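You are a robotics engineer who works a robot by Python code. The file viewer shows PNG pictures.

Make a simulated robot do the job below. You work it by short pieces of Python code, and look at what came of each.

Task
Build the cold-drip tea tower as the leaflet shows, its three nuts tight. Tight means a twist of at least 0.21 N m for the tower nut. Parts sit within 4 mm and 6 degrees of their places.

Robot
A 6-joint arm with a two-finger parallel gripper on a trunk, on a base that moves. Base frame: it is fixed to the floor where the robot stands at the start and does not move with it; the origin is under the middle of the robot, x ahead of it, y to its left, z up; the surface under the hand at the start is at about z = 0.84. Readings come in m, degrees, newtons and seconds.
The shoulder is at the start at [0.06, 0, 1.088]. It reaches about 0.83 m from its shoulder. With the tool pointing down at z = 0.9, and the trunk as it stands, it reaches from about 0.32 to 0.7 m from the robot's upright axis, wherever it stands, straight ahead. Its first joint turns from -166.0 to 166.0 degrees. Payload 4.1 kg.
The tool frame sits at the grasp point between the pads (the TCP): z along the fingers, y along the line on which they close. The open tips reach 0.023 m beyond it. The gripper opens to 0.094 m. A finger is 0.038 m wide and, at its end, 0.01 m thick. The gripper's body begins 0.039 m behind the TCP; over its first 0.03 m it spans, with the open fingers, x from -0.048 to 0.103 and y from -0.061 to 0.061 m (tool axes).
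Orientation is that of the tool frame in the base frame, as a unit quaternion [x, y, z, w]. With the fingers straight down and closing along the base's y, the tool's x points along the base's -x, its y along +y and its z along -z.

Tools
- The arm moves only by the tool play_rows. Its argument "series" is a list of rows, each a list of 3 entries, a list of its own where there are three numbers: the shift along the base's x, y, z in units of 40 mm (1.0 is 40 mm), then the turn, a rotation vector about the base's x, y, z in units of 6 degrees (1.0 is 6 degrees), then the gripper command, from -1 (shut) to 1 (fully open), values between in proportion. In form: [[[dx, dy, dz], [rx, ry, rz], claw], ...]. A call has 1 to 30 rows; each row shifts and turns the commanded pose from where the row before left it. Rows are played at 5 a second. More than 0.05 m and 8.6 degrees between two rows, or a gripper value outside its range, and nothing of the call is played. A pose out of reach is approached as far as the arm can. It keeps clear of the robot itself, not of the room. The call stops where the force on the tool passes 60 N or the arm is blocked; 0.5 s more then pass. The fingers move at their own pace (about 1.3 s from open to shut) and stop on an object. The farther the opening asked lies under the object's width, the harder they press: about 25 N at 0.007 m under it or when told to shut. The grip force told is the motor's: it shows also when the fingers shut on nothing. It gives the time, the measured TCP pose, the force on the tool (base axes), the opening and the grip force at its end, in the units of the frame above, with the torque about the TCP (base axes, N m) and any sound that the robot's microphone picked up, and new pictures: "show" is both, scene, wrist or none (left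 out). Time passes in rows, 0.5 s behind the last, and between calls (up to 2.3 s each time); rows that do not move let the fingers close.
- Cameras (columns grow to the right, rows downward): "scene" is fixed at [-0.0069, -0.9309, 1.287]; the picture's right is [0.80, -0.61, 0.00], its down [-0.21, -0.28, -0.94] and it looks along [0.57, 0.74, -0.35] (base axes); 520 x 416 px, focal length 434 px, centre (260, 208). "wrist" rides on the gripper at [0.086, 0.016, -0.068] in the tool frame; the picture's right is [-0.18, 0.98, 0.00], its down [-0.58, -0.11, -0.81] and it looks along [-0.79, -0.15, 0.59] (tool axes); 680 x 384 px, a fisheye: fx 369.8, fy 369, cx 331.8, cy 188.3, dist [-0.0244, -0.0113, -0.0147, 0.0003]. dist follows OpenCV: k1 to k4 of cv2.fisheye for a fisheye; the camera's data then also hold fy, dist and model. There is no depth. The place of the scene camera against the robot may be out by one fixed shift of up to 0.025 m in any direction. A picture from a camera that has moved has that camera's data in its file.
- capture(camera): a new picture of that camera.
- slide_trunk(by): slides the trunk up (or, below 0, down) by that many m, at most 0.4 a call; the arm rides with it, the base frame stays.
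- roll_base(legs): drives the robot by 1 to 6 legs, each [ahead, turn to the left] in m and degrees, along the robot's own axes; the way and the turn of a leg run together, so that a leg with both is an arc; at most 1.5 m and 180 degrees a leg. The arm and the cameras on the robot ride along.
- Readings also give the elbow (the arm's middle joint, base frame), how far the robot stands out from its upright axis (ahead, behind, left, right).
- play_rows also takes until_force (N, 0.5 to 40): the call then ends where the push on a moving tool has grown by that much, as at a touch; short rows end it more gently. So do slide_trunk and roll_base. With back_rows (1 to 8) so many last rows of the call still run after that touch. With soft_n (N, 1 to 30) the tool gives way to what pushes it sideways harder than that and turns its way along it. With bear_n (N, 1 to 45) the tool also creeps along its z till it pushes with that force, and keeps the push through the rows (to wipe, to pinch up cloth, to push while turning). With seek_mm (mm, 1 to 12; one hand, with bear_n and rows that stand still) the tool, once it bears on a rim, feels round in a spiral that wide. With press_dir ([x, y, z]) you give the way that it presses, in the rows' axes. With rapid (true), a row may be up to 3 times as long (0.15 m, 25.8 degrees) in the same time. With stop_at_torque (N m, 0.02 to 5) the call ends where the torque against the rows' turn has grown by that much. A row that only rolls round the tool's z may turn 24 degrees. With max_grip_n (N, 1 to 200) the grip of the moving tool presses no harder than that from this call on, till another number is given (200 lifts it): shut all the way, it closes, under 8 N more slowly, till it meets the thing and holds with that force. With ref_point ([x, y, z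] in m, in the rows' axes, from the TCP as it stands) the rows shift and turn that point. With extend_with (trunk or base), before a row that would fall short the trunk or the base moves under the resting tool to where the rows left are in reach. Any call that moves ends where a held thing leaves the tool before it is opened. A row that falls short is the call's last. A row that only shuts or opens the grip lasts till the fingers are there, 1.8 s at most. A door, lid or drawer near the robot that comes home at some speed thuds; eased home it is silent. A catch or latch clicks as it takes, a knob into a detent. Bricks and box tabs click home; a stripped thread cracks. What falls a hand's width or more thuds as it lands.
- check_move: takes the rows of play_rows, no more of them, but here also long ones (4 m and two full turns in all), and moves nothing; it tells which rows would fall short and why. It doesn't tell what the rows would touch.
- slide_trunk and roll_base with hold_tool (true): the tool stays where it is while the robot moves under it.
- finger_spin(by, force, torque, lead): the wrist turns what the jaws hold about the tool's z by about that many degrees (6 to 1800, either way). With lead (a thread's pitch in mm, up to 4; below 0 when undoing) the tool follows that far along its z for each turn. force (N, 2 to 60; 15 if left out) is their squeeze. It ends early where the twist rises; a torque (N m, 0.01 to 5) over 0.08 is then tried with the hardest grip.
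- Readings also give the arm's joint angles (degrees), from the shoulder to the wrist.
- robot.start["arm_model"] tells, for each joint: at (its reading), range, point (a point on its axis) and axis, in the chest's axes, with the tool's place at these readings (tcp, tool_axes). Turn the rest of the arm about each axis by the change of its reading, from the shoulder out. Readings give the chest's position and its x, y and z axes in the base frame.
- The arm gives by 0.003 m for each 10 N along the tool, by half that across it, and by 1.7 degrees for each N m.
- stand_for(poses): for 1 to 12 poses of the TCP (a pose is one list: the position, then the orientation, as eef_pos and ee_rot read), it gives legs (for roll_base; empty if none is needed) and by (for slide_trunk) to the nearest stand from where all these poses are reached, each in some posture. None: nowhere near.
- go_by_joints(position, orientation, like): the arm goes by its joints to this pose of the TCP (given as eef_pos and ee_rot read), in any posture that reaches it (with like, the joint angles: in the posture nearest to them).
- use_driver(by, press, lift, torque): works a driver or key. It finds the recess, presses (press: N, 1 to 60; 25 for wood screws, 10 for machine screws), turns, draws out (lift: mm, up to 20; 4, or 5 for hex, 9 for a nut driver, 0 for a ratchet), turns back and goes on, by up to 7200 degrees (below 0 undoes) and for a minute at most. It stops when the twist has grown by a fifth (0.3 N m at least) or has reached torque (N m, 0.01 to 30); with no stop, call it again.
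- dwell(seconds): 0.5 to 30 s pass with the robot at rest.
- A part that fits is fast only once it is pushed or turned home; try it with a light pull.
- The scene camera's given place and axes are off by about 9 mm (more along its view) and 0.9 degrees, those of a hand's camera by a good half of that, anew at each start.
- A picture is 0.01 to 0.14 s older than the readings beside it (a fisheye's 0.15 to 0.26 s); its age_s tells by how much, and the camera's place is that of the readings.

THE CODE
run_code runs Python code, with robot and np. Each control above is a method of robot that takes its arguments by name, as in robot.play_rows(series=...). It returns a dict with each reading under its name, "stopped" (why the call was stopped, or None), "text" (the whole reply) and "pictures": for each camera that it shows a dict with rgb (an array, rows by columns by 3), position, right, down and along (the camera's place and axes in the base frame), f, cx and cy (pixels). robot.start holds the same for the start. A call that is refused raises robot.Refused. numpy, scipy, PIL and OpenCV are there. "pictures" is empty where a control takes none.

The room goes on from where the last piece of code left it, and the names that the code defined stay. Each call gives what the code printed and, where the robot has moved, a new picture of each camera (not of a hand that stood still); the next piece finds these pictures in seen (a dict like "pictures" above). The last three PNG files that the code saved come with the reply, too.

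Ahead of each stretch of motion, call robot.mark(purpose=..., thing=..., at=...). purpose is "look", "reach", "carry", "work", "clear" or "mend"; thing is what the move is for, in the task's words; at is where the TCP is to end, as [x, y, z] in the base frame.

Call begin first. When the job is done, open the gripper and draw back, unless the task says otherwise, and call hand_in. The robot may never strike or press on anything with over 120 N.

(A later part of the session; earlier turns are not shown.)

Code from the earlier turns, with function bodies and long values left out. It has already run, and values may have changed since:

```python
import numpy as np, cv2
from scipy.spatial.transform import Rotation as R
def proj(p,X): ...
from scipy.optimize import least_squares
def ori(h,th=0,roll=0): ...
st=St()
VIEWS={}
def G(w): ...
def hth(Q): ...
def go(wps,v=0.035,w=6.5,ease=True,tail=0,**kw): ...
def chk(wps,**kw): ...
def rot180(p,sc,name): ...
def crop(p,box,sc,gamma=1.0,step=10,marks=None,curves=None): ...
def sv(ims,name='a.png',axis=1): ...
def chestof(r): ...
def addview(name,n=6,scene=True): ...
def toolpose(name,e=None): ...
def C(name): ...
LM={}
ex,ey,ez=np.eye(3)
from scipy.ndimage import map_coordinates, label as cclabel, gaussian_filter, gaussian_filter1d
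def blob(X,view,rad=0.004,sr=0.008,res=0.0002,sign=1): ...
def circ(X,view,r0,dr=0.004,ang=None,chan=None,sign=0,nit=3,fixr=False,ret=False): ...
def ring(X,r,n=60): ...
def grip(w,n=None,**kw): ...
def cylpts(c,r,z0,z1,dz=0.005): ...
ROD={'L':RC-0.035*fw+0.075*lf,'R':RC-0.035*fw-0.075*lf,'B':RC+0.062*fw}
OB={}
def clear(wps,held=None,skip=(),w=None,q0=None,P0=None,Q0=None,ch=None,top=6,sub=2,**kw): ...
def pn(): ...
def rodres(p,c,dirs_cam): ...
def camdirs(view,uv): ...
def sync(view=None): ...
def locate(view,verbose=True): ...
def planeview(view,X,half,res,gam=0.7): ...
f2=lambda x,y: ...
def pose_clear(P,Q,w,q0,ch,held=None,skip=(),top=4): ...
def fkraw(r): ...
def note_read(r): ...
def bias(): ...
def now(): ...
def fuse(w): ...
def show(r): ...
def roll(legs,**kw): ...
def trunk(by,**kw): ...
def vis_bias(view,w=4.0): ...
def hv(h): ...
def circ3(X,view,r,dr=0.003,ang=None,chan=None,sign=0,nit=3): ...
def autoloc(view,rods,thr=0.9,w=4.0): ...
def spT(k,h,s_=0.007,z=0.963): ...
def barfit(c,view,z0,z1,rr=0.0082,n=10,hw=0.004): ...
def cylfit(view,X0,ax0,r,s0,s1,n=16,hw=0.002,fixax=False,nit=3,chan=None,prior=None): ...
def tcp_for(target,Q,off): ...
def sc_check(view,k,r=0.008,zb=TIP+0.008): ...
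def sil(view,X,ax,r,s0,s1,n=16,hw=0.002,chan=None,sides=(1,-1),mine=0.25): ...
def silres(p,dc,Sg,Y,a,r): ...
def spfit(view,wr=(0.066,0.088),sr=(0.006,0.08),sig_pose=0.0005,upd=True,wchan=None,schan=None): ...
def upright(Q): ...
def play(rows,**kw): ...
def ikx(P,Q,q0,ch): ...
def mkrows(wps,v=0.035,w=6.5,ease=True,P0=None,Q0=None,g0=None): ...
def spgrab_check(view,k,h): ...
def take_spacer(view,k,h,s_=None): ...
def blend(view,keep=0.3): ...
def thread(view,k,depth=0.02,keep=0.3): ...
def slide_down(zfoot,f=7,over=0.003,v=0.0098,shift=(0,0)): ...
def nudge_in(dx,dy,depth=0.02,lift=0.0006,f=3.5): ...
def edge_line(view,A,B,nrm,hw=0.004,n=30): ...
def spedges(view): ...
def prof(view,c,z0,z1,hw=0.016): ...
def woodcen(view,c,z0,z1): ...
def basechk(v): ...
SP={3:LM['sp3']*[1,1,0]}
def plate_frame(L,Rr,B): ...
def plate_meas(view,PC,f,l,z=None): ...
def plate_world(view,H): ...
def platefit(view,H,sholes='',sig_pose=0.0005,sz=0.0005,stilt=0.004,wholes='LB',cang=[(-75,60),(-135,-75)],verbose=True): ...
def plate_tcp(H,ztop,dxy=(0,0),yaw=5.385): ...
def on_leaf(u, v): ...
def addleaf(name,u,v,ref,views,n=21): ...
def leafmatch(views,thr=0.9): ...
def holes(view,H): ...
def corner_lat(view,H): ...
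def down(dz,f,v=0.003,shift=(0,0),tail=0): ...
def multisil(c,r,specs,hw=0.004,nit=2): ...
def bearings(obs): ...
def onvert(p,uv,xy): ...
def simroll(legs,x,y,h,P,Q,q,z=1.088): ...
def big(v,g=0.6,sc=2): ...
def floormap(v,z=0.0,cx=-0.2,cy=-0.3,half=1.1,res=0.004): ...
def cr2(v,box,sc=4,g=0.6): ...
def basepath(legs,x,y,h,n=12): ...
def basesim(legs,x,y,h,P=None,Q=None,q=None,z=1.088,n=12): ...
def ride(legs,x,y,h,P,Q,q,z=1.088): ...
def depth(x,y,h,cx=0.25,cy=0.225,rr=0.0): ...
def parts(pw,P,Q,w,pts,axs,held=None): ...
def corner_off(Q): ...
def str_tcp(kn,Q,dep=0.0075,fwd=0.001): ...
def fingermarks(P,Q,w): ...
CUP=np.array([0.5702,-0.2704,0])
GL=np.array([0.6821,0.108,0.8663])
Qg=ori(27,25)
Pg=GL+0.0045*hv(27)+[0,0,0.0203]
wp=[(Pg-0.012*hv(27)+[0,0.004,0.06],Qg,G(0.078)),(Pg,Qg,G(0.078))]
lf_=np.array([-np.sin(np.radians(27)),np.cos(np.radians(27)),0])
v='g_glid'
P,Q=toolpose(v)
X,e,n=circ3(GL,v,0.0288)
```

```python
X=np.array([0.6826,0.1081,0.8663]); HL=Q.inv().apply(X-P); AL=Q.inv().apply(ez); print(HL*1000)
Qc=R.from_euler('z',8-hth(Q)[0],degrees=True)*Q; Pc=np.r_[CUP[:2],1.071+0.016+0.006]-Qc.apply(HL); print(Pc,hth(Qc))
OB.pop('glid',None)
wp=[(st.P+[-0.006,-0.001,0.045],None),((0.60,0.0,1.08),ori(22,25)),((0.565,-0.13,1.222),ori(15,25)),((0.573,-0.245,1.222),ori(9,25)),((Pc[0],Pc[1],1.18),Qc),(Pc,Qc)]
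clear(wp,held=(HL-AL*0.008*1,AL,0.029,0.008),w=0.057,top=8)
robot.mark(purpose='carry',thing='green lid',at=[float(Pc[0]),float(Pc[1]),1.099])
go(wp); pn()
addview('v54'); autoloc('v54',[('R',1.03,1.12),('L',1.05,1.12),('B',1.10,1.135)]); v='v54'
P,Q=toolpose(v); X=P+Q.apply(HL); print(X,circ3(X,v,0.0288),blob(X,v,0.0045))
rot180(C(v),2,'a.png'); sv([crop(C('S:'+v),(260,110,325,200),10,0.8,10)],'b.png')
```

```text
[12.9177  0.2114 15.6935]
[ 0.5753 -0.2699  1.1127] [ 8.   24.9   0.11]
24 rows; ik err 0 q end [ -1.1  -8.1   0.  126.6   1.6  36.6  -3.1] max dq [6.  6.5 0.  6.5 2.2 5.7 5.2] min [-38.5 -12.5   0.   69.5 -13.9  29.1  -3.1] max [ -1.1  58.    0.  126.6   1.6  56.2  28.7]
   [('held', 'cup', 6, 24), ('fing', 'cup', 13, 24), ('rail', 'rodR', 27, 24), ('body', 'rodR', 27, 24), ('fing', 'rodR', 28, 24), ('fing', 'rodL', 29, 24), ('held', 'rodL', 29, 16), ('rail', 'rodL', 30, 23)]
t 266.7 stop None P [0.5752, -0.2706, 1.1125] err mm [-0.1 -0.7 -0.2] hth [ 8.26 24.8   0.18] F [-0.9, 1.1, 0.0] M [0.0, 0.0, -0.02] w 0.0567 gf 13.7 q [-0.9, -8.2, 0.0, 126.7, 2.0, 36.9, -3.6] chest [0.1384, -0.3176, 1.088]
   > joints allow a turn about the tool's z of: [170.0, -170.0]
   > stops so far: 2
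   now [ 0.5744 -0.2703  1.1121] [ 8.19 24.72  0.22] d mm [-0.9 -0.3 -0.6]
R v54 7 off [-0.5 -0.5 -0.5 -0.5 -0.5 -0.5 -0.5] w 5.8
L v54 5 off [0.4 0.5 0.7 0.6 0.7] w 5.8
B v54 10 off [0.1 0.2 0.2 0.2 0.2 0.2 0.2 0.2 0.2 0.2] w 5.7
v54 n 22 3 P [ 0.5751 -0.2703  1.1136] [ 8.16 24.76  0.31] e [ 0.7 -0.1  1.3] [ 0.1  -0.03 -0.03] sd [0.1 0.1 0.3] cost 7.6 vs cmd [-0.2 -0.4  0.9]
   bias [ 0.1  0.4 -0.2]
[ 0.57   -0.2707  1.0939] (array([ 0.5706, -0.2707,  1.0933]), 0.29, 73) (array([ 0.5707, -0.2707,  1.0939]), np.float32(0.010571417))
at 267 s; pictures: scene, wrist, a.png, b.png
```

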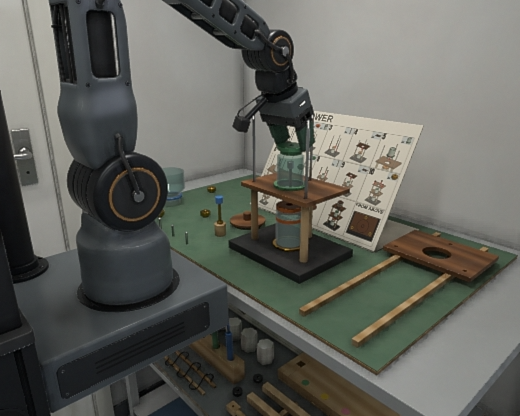

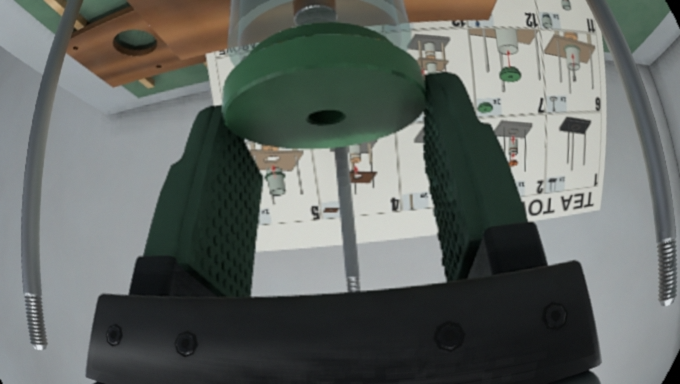

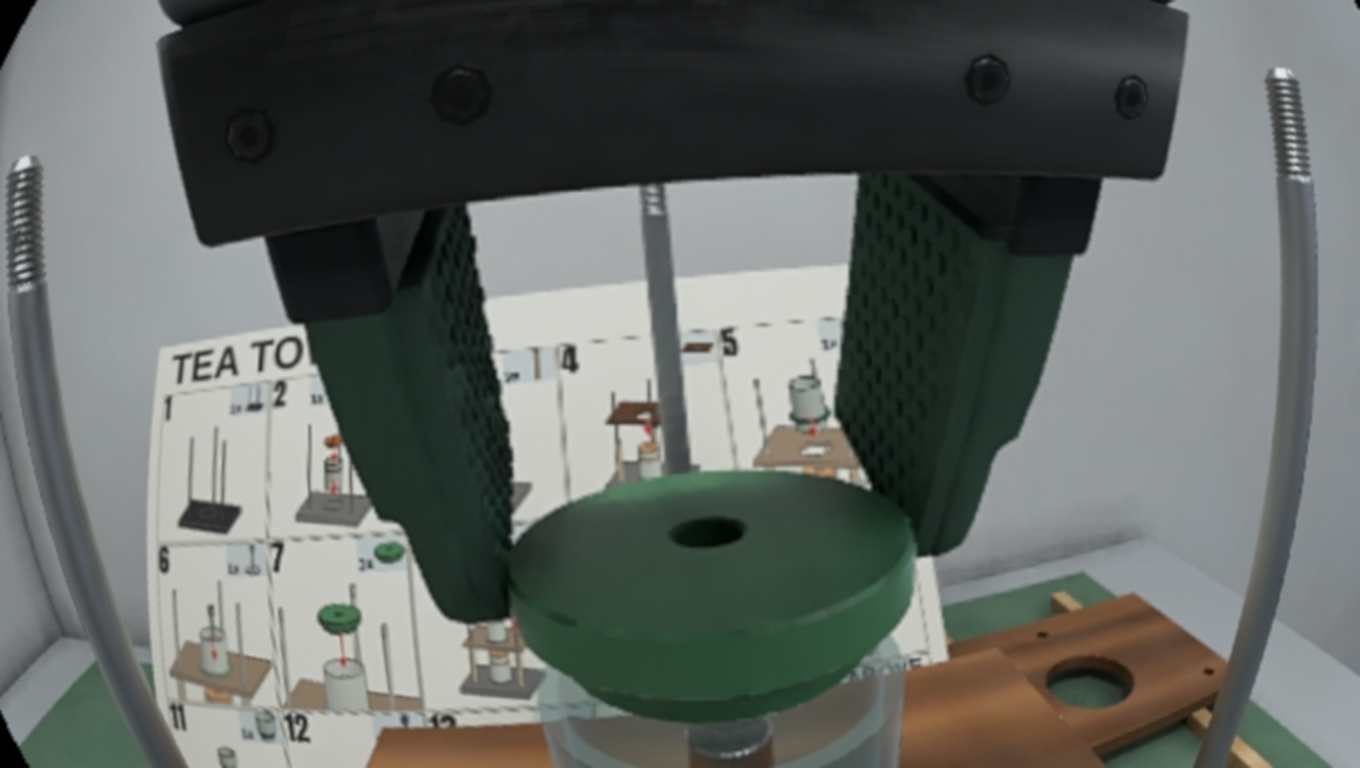

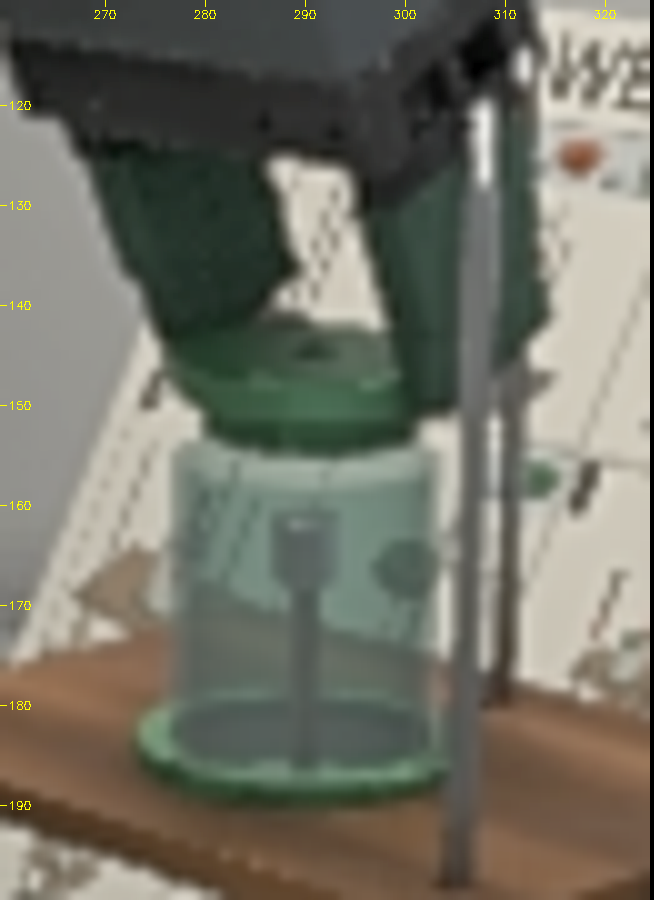

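```python
r=down(0.019,4,v=0.003,shift=(-0.0002,0.0001))
addview('v55'); autoloc('v55',[('R',1.03,1.12),('L',1.05,1.12),('B',1.10,1.135)],w=2); v='v55'
P,Q=toolpose(v); X=P+Q.apply(HL); print(X,circ3(X,v,0.0288),blob(X,v,0.0045))
rot180(C(v),2,'a.png'); sv([crop(C('S:'+v),(260,110,325,200),10,0.8,10)],'b.png')
```

```text
t 268.1 stop stopped in row 4: the force on the tool changed by as much as was asked; the commanded pose now lies on the row's line, as far along as the tool got P [0.5761, -0.2717, 1.1061] err mm [ 1.  -1.9 12.4] hth [ 8.26 24.8   0.18] F [-0.5, -0.5, -0.7] M [-0.02, -0.01, -0.01] w 0.0566 gf 14.2 q [-0.7, -7.6, 0.0, 127.1, 2.2, 35.8, -3.9] chest [0.1384, -0.3176, 1.0879]
   > joints allow a turn about the tool's z of: [170.0, -170.0]
   > stops so far: 2
   > stopped in row 4: the force on the tool changed by as much as was asked; the commanded pose now lies on the row's line, as far along as the tool got
   now [ 0.5758 -0.2713  1.1067] [ 8.16 24.78  0.23] d mm [ 0.7 -1.4  0. ]
R v55 6 off [ 0.   0.   0.   0.  -0.1 -0.1] w 5.8
L v55 4 off [-0.6 -0.3 -0.1 -0.1] w 5.4
B v55 10 off [-0.2 -0.1 -0.2 -0.1 -0.2 -0.1 -0.2 -0.1 -0.1 -0.1] w 5.6
v55 n 23 3 P [ 0.5756 -0.2711  1.1067] [ 8.18 24.71  0.29] e [-0.1  0.2 -0. ] [0.04 0.07 0.02] sd [0.1 0.1 0.3] cost 8.7 vs cmd [ 0.5 -1.3 -0.1]
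   bias [ 0.1  0.3 -0.3]
[ 0.5704 -0.2715  1.087 ] (array([ 0.5632, -0.2717,  1.0897]), 0.8, 74) (array([ 0.5706, -0.2718,  1.087 ]), np.float32(0.011930389))
at 268 s; pictures: scene, wrist, a.png, b.png
```

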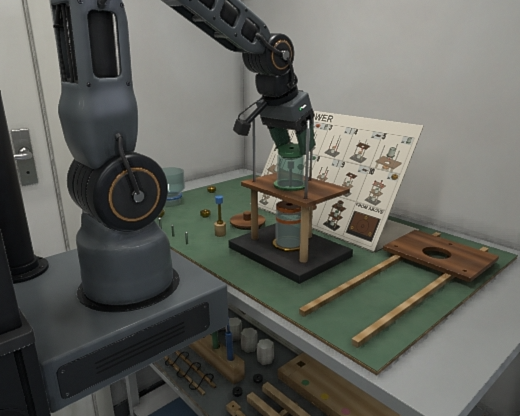

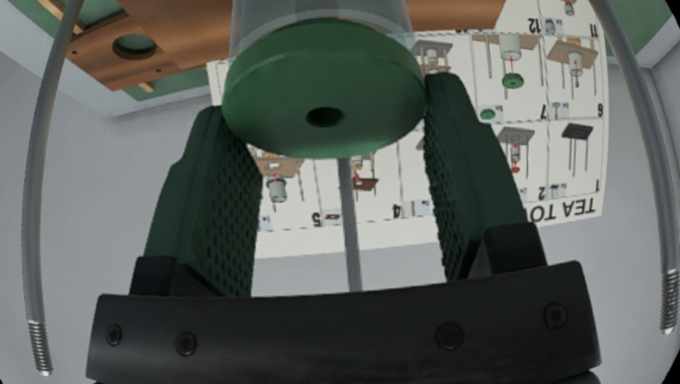

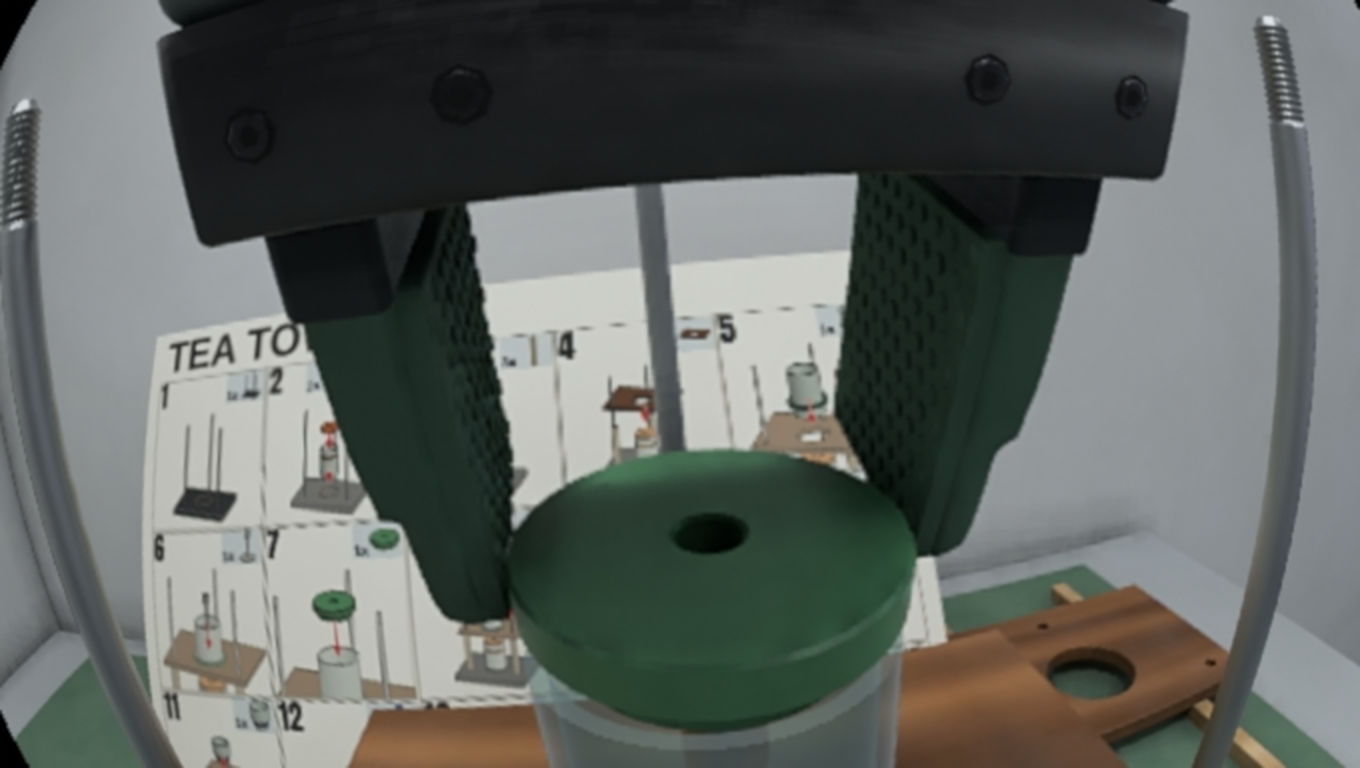

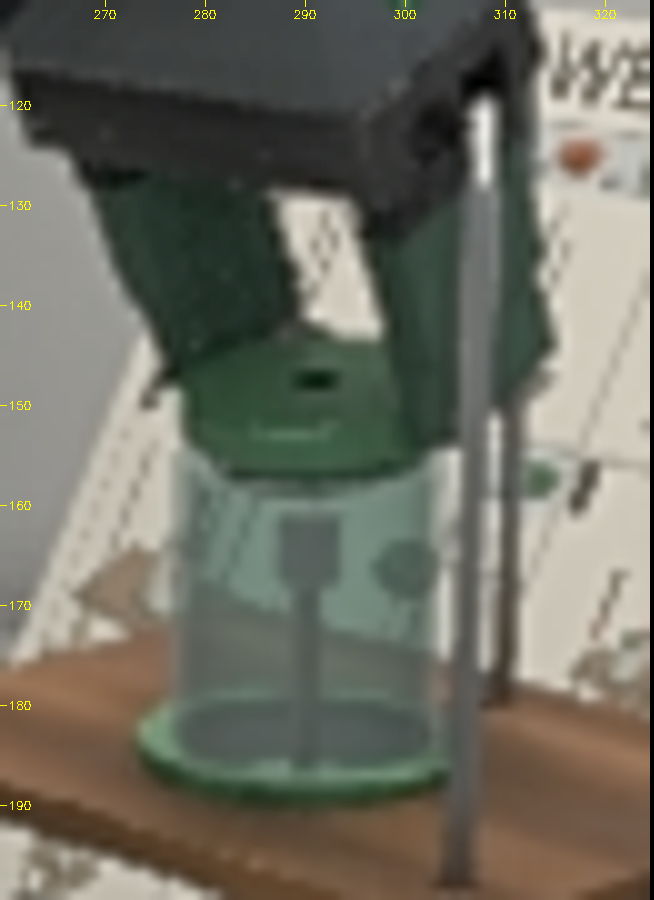

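```python
def circt(view,X,ax,r,dr=0.003,nit=4,ang=None,chan=None,pri=0.01):
    """leaning circle of known radius from colour edges: centre and axis"""
    p=C(view); X=np.array(X,float); ax=np.array(ax,float); X0=X.copy()
    an=np.radians(np.arange(0,360,4) if ang is None else np.concatenate([np.arange(a,b,3) for a,b in ang]))
    for it in range(nit):
        e1=np.cross(ey,ax); e1/=np.linalg.norm(e1); e2=np.cross(ax,e1); D=np.outer(np.cos(an),e1)+np.outer(np.sin(an),e2)
        t=np.linspace(-dr,dr,61); Pp=X+D[:,None]*(r+t)[None,:,None]; uv=proj(p,Pp).astype(np.float32)
        I=cv2.remap(p['f32'],uv[...,0],uv[...,1],cv2.INTER_CUBIC); dI=gaussian_filter1d(I,2.5,axis=1,order=1,mode='nearest')
        e=np.linalg.norm(dI,axis=2) if chan is None else np.abs(dI@np.array(chan,float)); k=e[:,2:-2].argmax(1)+2; ok=(k>2)&(k<58)
        E=(X+D*(r-dr+k[:,None]/30*dr))[ok]-p['position']
        def f(x):
            a=ax+x[3]*e1+x[4]*e2; a/=np.linalg.norm(a); Y=p['position']+E*(((x[:3]-p['position'])@a)/(E@a))[:,None]
            return np.r_[(np.linalg.norm(Y-x[:3],axis=1)-r)*1000,(x[:3]-X0)/pri*0.25]
        s=least_squares(f,np.r_[X,0,0],loss='cauchy',f_scale=0.25,x_scale=0.001); X=s.x[:3]; ax=ax+s.x[3]*e1+s.x[4]*e2; ax/=np.linalg.norm(ax); dr=max(dr*0.7,0.0012)
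    return X,ax,round(float(np.median(np.abs(s.fun))),2)
def ringt(X,ax,r,n=60):
    e1=np.cross(ey,ax); e1/=np.linalg.norm(e1); e2=np.cross(ax,e1); a=np.linspace(0,2*np.pi,n,endpoint=False); return np.array(X)+r*(np.outer(np.cos(a),e1)+np.outer(np.sin(a),e2))
v='v55'; ax0=R.from_rotvec(-np.radians(8)*Q.apply(ey)).apply(ez); print(ax0)
Xl,al,e=circt(v,X,ax0,0.0285); print(Xl,al,e,np.degrees(np.arccos(al[2])))
cz=np.r_[CUP[:2],1.071]
sv([crop(C(v),(210,0,460,170),5,0.55,20,curves=[ringt(Xl,al,0.0285),ringt(Xl-al*0.008,al,0.0288),ringt(Xl-al*0.016,al,0.023),ring(cz,0.0275,60),ring(cz,0.0243,60)])],'a.png')
sv([crop(C('v54'),(210,0,460,100),5,0.55,20,curves=[ring(cz,0.0275,60),ring(cz,0.0243,60),ring([0.5705,-0.2707,1.0936-0.016],0.023,60)]),crop(C('v54'),(210,0,460,100),5,0.55,20),crop(C('v55'),(210,0,460,100),5,0.55,20)],'b.png',0)
for v in ('S:v52','S:v54','S:v55'):
    uv,sg=sil(v,np.r_[CUP[:2],0],ez,0.0273,1.03,1.06,12,hw=0.002,sides=(1,-1)); rs=silres(C(v),camdirs(v,uv),sg,np.r_[CUP[:2],0],ez,0.0273); print(v,np.round(np.median(rs[sg>0]),2),np.round(np.median(rs[sg<0]),2))
```

```text
[-0.1378 -0.0198  0.9903]
[ 0.5713 -0.2716  1.0868] [-0.1366 -0.0356  0.99  ] 0.23 8.112317253051813
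S:v52 -0.45 -0.13
S:v54 -0.45 -0.13
S:v55 -0.34 -0.14
at 268 s; pictures: a.png, b.png
```

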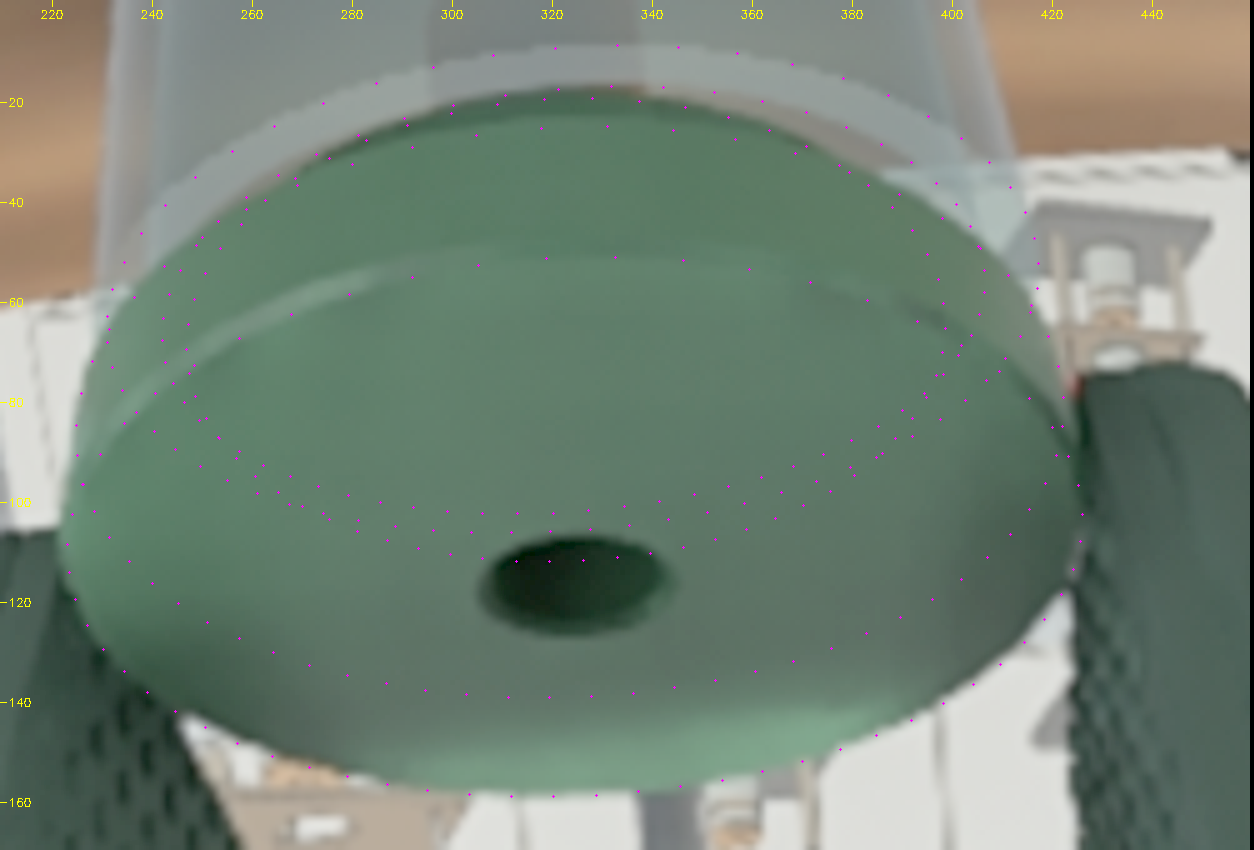

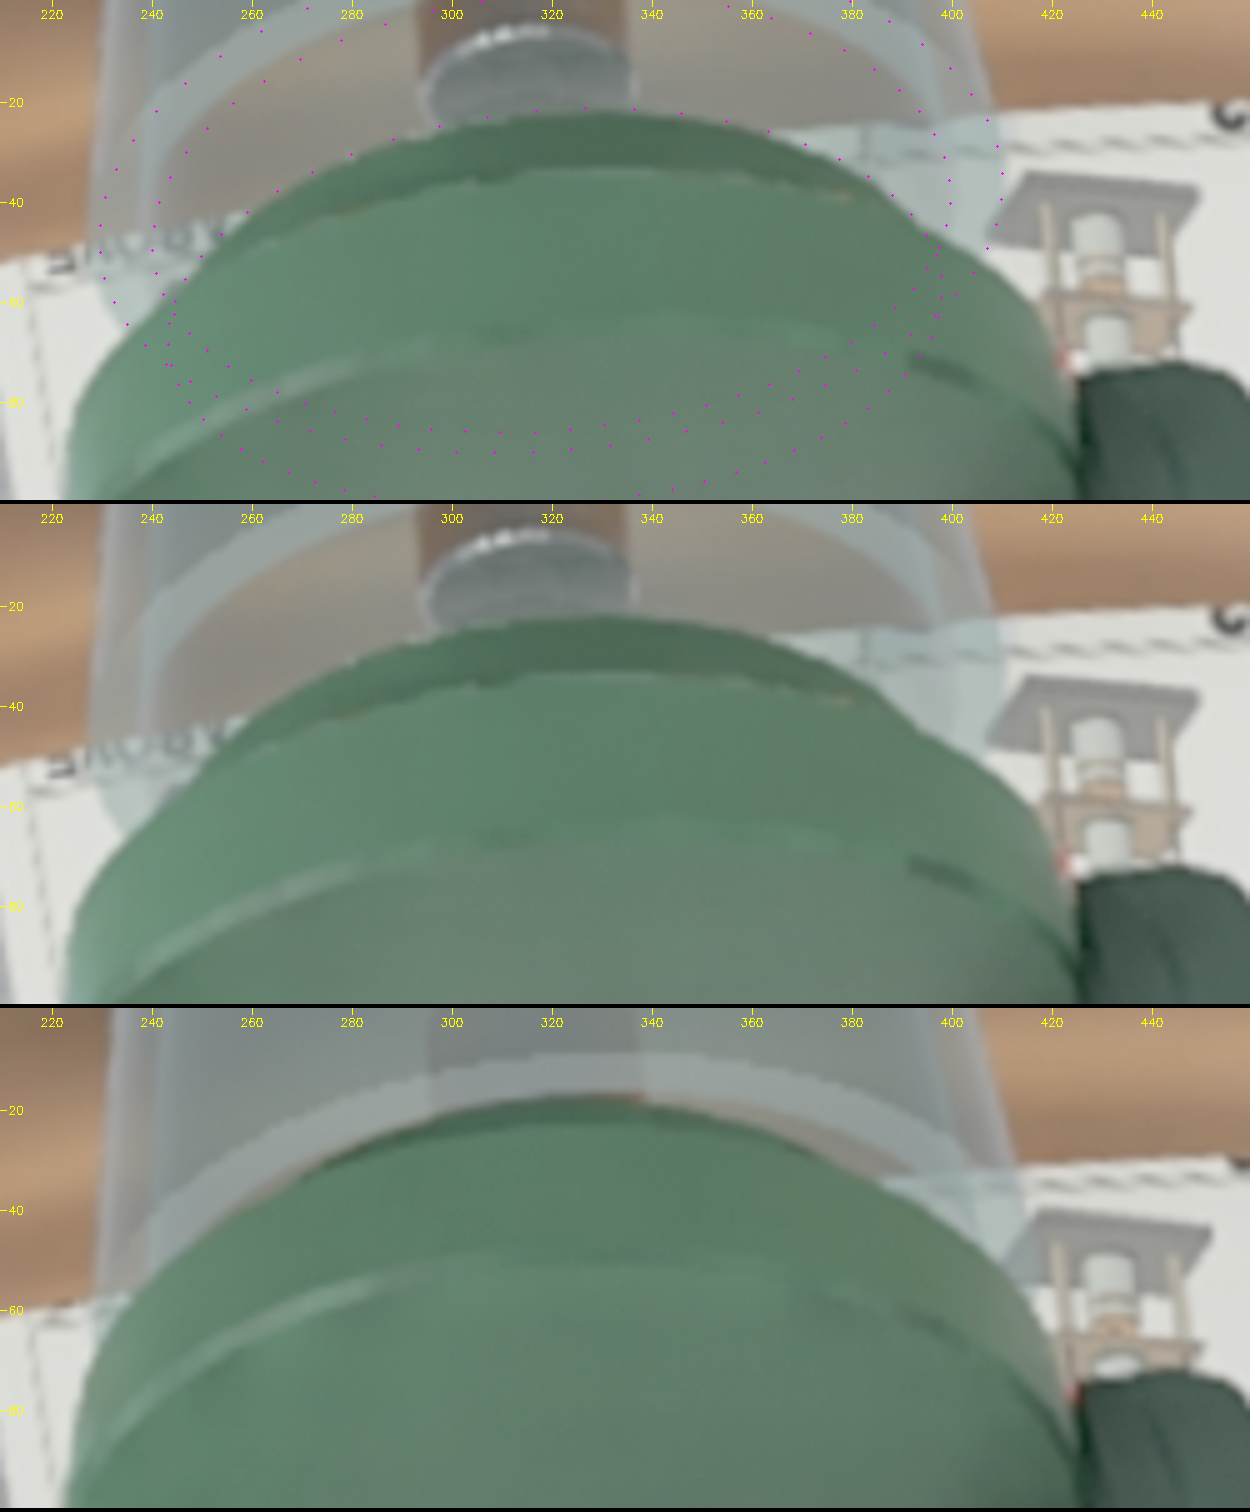

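```python
robot.mark(purpose='mend',thing='green lid, caught on the rim',at=[0.573,-0.27,1.099])
play([[[-0.0022/0.04,0.0002/0.04,0.0003/0.04],[0,0,0],st.g],[[0,0,-0.001/0.04],[0,0,0],st.g]])
addview('v56'); autoloc('v56',[('R',1.03,1.12),('L',1.05,1.12),('B',1.10,1.135)],w=2); v='v56'
P5,Q5=toolpose('v55'); HL2=Q5.inv().apply(Xl-P5); AL2=Q5.inv().apply(al)
P,Q=toolpose(v); Xl,al,e=circt(v,P+Q.apply(HL2),Q.apply(AL2),0.0285); print(P+Q.apply(HL2),Xl,al,e,'plug',Xl-al*0.016-np.r_[CUP[:2],1.071])
sv([crop(C(v),(210,0,460,170),5,0.55,20,curves=[ringt(Xl,al,0.0285),ring(cz,0.0275,60),ring(cz,0.0243,60)])],'a.png')
```

```text
t 268.6 stop None P [0.5741, -0.2718, 1.1081] err mm [ 1.2 -2.2  2.1] hth [ 7.95 24.81  0.37] F [0.6, 0.1, 0.3] M [-0.03, 0.02, -0.04] w 0.0566 gf 15.3 q [-0.9, -8.1, 0.0, 127.5, 2.1, 36.0, -3.6] chest [0.1382, -0.3176, 1.088]
   > joints allow a turn about the tool's z of: [170.0, -170.0]
   > stops so far: 2
R v56 8 off [-1.  -0.6 -1.  -1.1 -1.1 -1.1 -1.1 -1.1] w 6.0
L v56 5 off [0.7 1.  1.3 1.1 1.2] w 5.5
B v56 10 off [ 0.   0.1  0.1  0.1  0.   0.   0.   0.   0.  -0.1] w 5.7
v56 n 22 3 P [ 0.5744 -0.2705  1.1076] [ 8.12 24.71  0.31] e [ 1.4 -0.1  0.1] [-0.04  0.02  0.12] sd [0.1 0.1 0.3] cost 14.6 vs cmd [ 1.5 -0.9  1.6]
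   bias [ 0.2  0.3 -0.2]
[ 0.5701 -0.271   1.0877] [ 0.57   -0.271   1.0878] [-0.1358 -0.0339  0.9902] 0.24 plug [ 0.002  -0.0001  0.001 ]
at 269 s; pictures: scene, wrist, a.png
```

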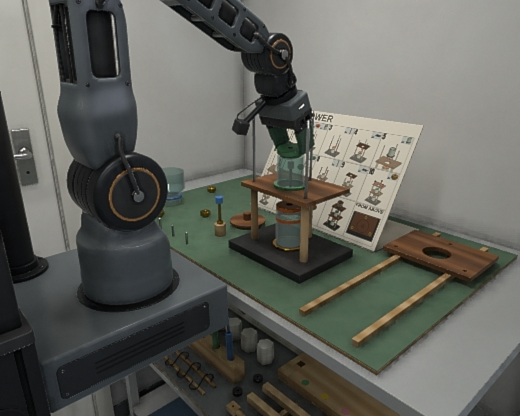

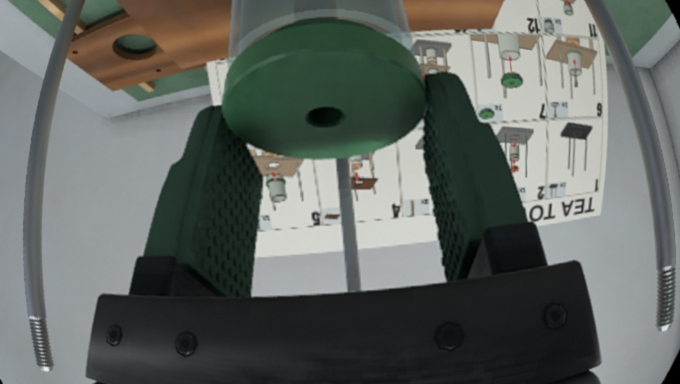

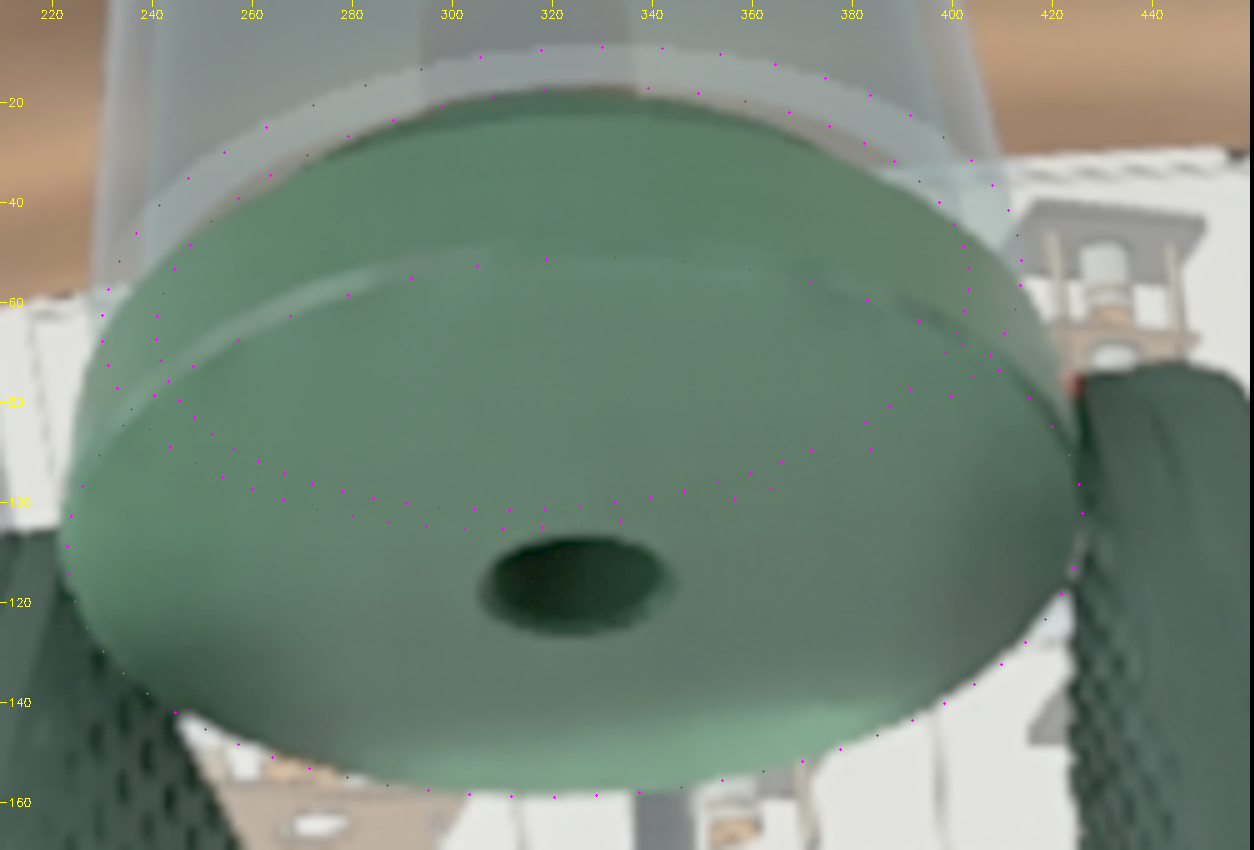

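```python
z=[0,0,0]; mm=0.001/0.04
rows=[[[-2.0*mm,0.1*mm,0],z,st.g],[[0,0,-1*mm],z,st.g],[[0,0,-1.5*mm],z,st.g],[[0,0,-1.5*mm],z,st.g],[[0.3*mm,0,-1.5*mm],z,st.g],[[0.5*mm,0,-1.5*mm],z,st.g],[[0.4*mm,0,-1.2*mm],z,st.g],[[0,0,-1*mm],z,st.g]]
r=play(rows,until_force=6); pn()
addview('v57'); autoloc('v57',[('R',1.03,1.12),('L',1.05,1.12),('B',1.10,1.135)],w=2); v='v57'
P,Q=toolpose(v)
for a0 in (Q.apply(AL2),ez): Xl,al,e=circt(v,P+Q.apply(HL2),a0,0.0285); print(Xl,al,e,'plug',Xl-al*0.016-np.r_[CUP[:2],1.071])
rot180(C(v),2,'a.png'); sv([crop(C('S:'+v),(260,110,325,200),10,0.8,10)],'b.png')
```

```text
t 271.0 stop stopped in row 8: the force on the tool changed by as much as was asked; the commanded pose now lies on the row's line, as far along as the tool got P [0.5737, -0.2715, 1.0992] err mm [ 1.6 -2.   2.4] hth [ 8.06 24.81  0.34] F [0.6, -0.2, 0.6] M [0.03, 0.0, -0.01] w 0.0564 gf 13.9 q [-0.9, -7.6, 0.0, 128.4, 2.2, 34.5, -3.8] chest [0.1384, -0.3176, 1.0879]
   > joints allow a turn about the tool's z of: [170.0, -170.0]
   > stops so far: 2
   > stopped in row 8: the force on the tool changed by as much as was asked; the commanded pose now lies on the row's line, as far along as the tool got
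   now [ 0.5729 -0.2706  1.0997] [ 8.09 24.78  0.32] d mm [-0.8  0.9  0.5]
R v57 8 off [0.3 0.3 0.2 0.2 0.2 0.2 0.2 0.2] w 5.8
L v57 5 off [-0.8 -0.8 -0.1 -0.3 -0.4] w 5.4
B v57 10 off [-0.1 -0.1 -0.1 -0.1 -0.1 -0.1 -0.1 -0.1 -0.1 -0.1] w 5.6
v57 n 20 3 P [ 0.5725 -0.2705  1.0998] [ 8.14 24.74  0.36] e [-0.5  0.1 -0. ] [0.03 0.04 0.04] sd [0.1 0.1 0.3] cost 10.7 vs cmd [-1.2  1.   0.6]
   bias [ 0.3  0.2 -0.2]
[ 0.5672 -0.2714  1.0804] [-0.1605 -0.0288  0.9866] 0.34 plug [-0.0005 -0.0005 -0.0064]
[ 0.5681 -0.2708  1.0803] [0.0109 0.0032 0.9999] 0.25 plug [-0.0022 -0.0004 -0.0067]
at 271 s; pictures: scene, wrist, a.png, b.png
```

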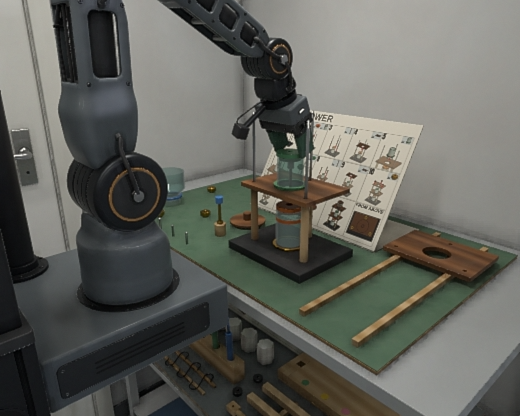

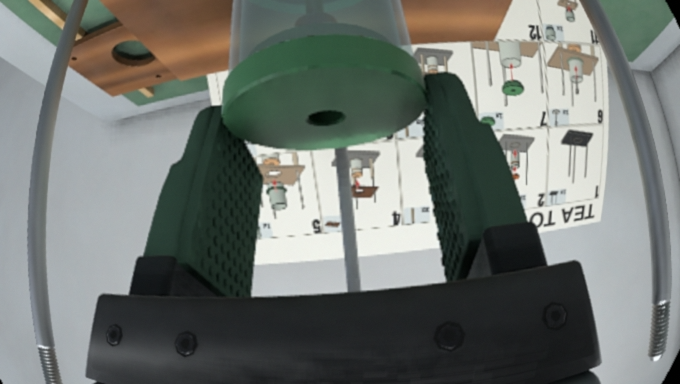

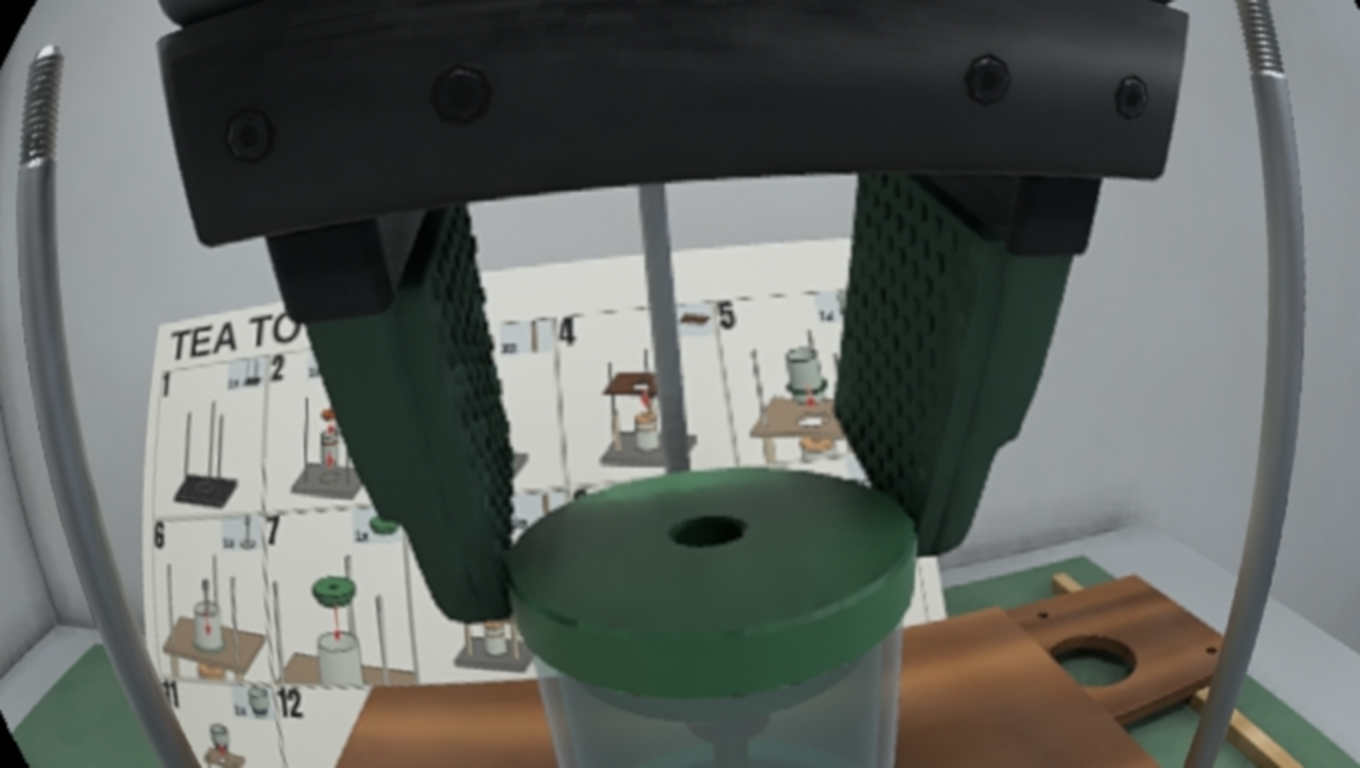

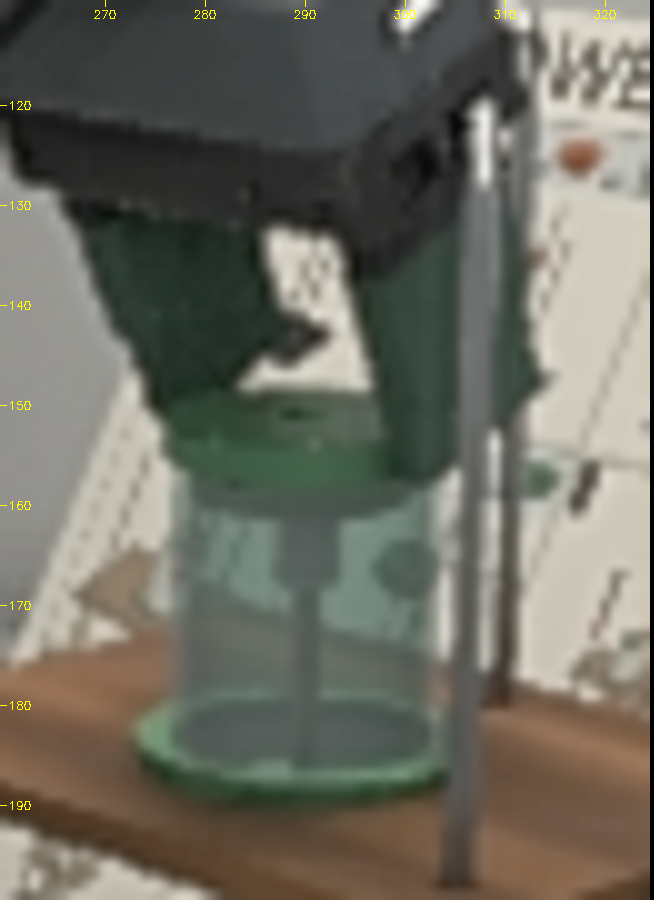

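```python
OB['glid']=cylpts(CUP-[0.001,0,0],0.029,1.071,1.080)
TS=-10.
def spgo(k,h): return SP[k]+0.0017*hv(h)+[0,0,0.9693], ori(h,TS)
Pg,Qg=spgo(3,75)
blend('v57')
wp=[(st.P+[-0.003,0,0.03],None,G(0.074)),((0.555,-0.262,1.195),ori(14,18),G(0.06)),((0.485,-0.14,1.20),ori(36,8),G(0.045)),((0.41,0.04,1.075),ori(68,-7),G(0.036)),(Pg+[0,0,0.045],Qg,G(0.036)),(Pg,Qg,G(0.036))]
q=clear(wp,top=10,g0=G(0.074),v=0.04,w=7.5)
for k in 'BRL':
    for z in (1.285,1.127):
        pose_clear(ROD[k]+[0,0,z],ori(10,TS),0.016,[0,0,0,100,0,80,0],chestof(st.r),skip=('rod'+k,),top=3)
```

```text
19 rows; ik err 0 q end [-59.6  32.2   0.   97.9  -2.1  59.8  -9.3] max dq [ 7.7  6.4  0.   7.5  0.8 13.1  2.9] min [-59.6 -13.6   0.   96.   -2.1  34.3  -9.9] max [ -0.8  32.2   0.  128.3   2.6  73.   -3.7]
   [('rail', 'rodL', -8, 1), ('rail', 'leaflet', -6, 19), ('rail', 'rodR', -2, 1), ('body', 'sp2', 24, 19), ('body', 'rodR', 26, 0), ('body', 'rodB', 29, 0), ('body', 'rodL', 31, 1), ('rail', 'sp3', 32, 19), ('body', 'sp3', 32, 19), ('rail', 'sp2', 35, 19)]
[ 0.632 -0.265  1.285] [ 10. -10.] [ -1.5  20.    0.   60.7  -0.7 109.3  -3.7] 0.0 wrist [ 0.66 -0.26  1.46] [(140, 'fing', 'rodL'), (140, 'fing', 'rodR'), (185, 'fing', 'glid')]
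[ 0.632 -0.265  1.127] [ 10. -10.] [-1.5 19.   0.  89.1 -0.6 81.9 -3.4] 0.0 wrist [ 0.66 -0.26  1.3 ] [(30, 'fing', 'glid'), (38, 'fing', 'cup'), (63, 'cam', 'rodL')]
[ 0.543 -0.349  1.285] [ 10. -10.] [  9.6   1.2   0.   84.8  -2.6 103.7 -15.1] 0.0 wrist [ 0.57 -0.34  1.46] [(140, 'fing', 'rodB'), (160, 'fing', 'rodL'), (168, 'body', 'rodB')]
[ 0.543 -0.349  1.127] [ 10. -10.] [  9.6   2.8   0.  109.9  -2.6  77.  -13.9] 0.0 wrist [ 0.57 -0.34  1.3 ] [(34, 'fing', 'glid'), (41, 'fing', 'cup'), (57, 'body', 'rodB')]
[ 0.529 -0.2    1.285] [ 10. -10.] [-13.2   1.8   0.   84.    1.4 104.    8.4] 0.0 wrist [ 0.56 -0.19  1.46] [(139, 'fing', 'rodB'), (162, 'fing', 'rodR'), (169, 'body', 'rodB')]
[ 0.529 -0.2    1.127] [ 10. -10.] [-13.2   3.4   0.  109.2   1.4  77.3   7.7] 0.0 wrist [ 0.56 -0.19  1.3 ] [(33, 'fing', 'glid'), (41, 'fing', 'cup'), (61, 'body', 'rodB')]
at 271 s; pictures: none, as the robot has not moved
```

```python
q=clear(wp,top=10,g0=G(0.074),v=0.04)
chk(wp,v=0.04,w=7.5)
```

```text
19 rows; ik err 0 q end [-59.6  32.2   0.   97.9  -2.1  59.8  -9.3] max dq [ 7.7  6.4  0.   7.5  0.8 13.1  2.9] min [-59.6 -13.6   0.   96.   -2.1  34.3  -9.9] max [ -0.8  32.2   0.  128.3   2.6  73.   -3.7]
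   [('fing', 'glid', 7, 0), ('fing', 'cup', 8, 0), ('fing', 'sp3', 10, 16), ('rail', 'rodR', 17, 0), ('fing', 'rodL', 18, 5), ('fing', 'rodR', 18, 1), ('rail', 'rodL', 22, 1), ('body', 'sp2', 24, 19), ('fing', 'sp2', 25, 19), ('body', 'rodR', 26, 0)]
19 rows
every row is in reach
at 271 s; pictures: scene, wrist
```

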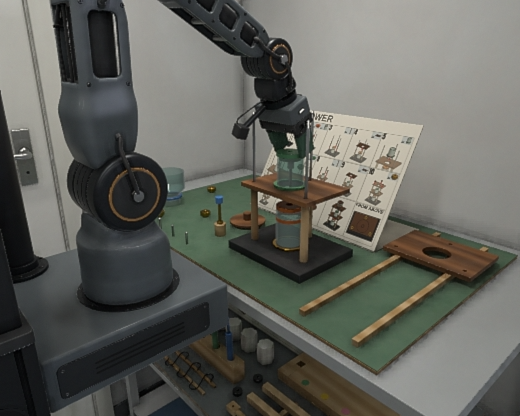

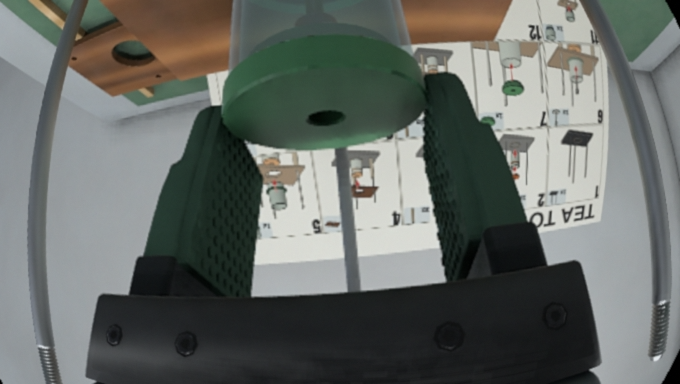

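```python
wp[1]=((0.56,-0.266,1.205),ori(12,19),G(0.06)); wp[2]=((0.485,-0.14,1.205),ori(36,8),G(0.045))
robot.mark(purpose='clear',thing='green lid',at=[0.57,-0.27,1.13])
grip(0.072)
robot.mark(purpose='reach',thing='spacer',at=list(map(float,Pg)))
go(wp,v=0.04); pn()
addview('v58'); v='v58'; P,Q=toolpose(v)
X,ax,e,n=cylfit(v,SP[3]+[0,0,0.91],ez,0.00795,-0.05,0.03,fixax=True); print(X,'vs map',np.round((X-SP[3])[:2]*1000,1),e,n,'rel',np.round([(X-P)@hv(75)*1000,(X-P)@hv(165)*1000],1))
rot180(C(v),2,'a.png'); sv([crop(C('S:'+v),(240,100,345,260),6,0.8,10)],'b.png')
```

```text
t 271.7 stop None P [0.573, -0.2714, 1.1004] err mm [-0.3 -0.2  1. ] hth [ 8.06 24.7   0.35] F [0.1, 0.7, 0.6] M [0.02, 0.02, -0.03] w 0.0715 gf 0.0 q [-0.8, -7.5, 0.0, 128.3, 2.3, 34.5, -4.0] chest [0.1383, -0.3176, 1.088]
   > mean force: [0.22, -0.06, 0.27]
   > joints allow a turn about the tool's z of: [170.0, -170.0]
   > stops so far: 2
t 276.1 stop None P [0.3957, 0.0904, 0.9695] err mm [-0.7  1.2  0.2] hth [74.92 -9.89 -0.08] F [0.2, -1.0, -0.2] M [0.02, -0.02, -0.01] w 0.0366 gf 0.0 q [-59.7, 32.2, 0.0, 97.8, -2.2, 59.7, -8.9] chest [0.1383, -0.3176, 1.088]
   > joints allow a turn about the tool's z of: [180.0, -160.0]
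   > stops so far: 2
   now [0.396  0.0905 0.9695] [74.85 -9.87 -0.12] d mm [-0.4  1.3  0.2]
[0.3953 0.0882 0.91  ] vs map [-0.7  0.7] 0.103 32 rel [-2.6 -0.1]
at 276 s; pictures: scene, wrist, a.png, b.png
```

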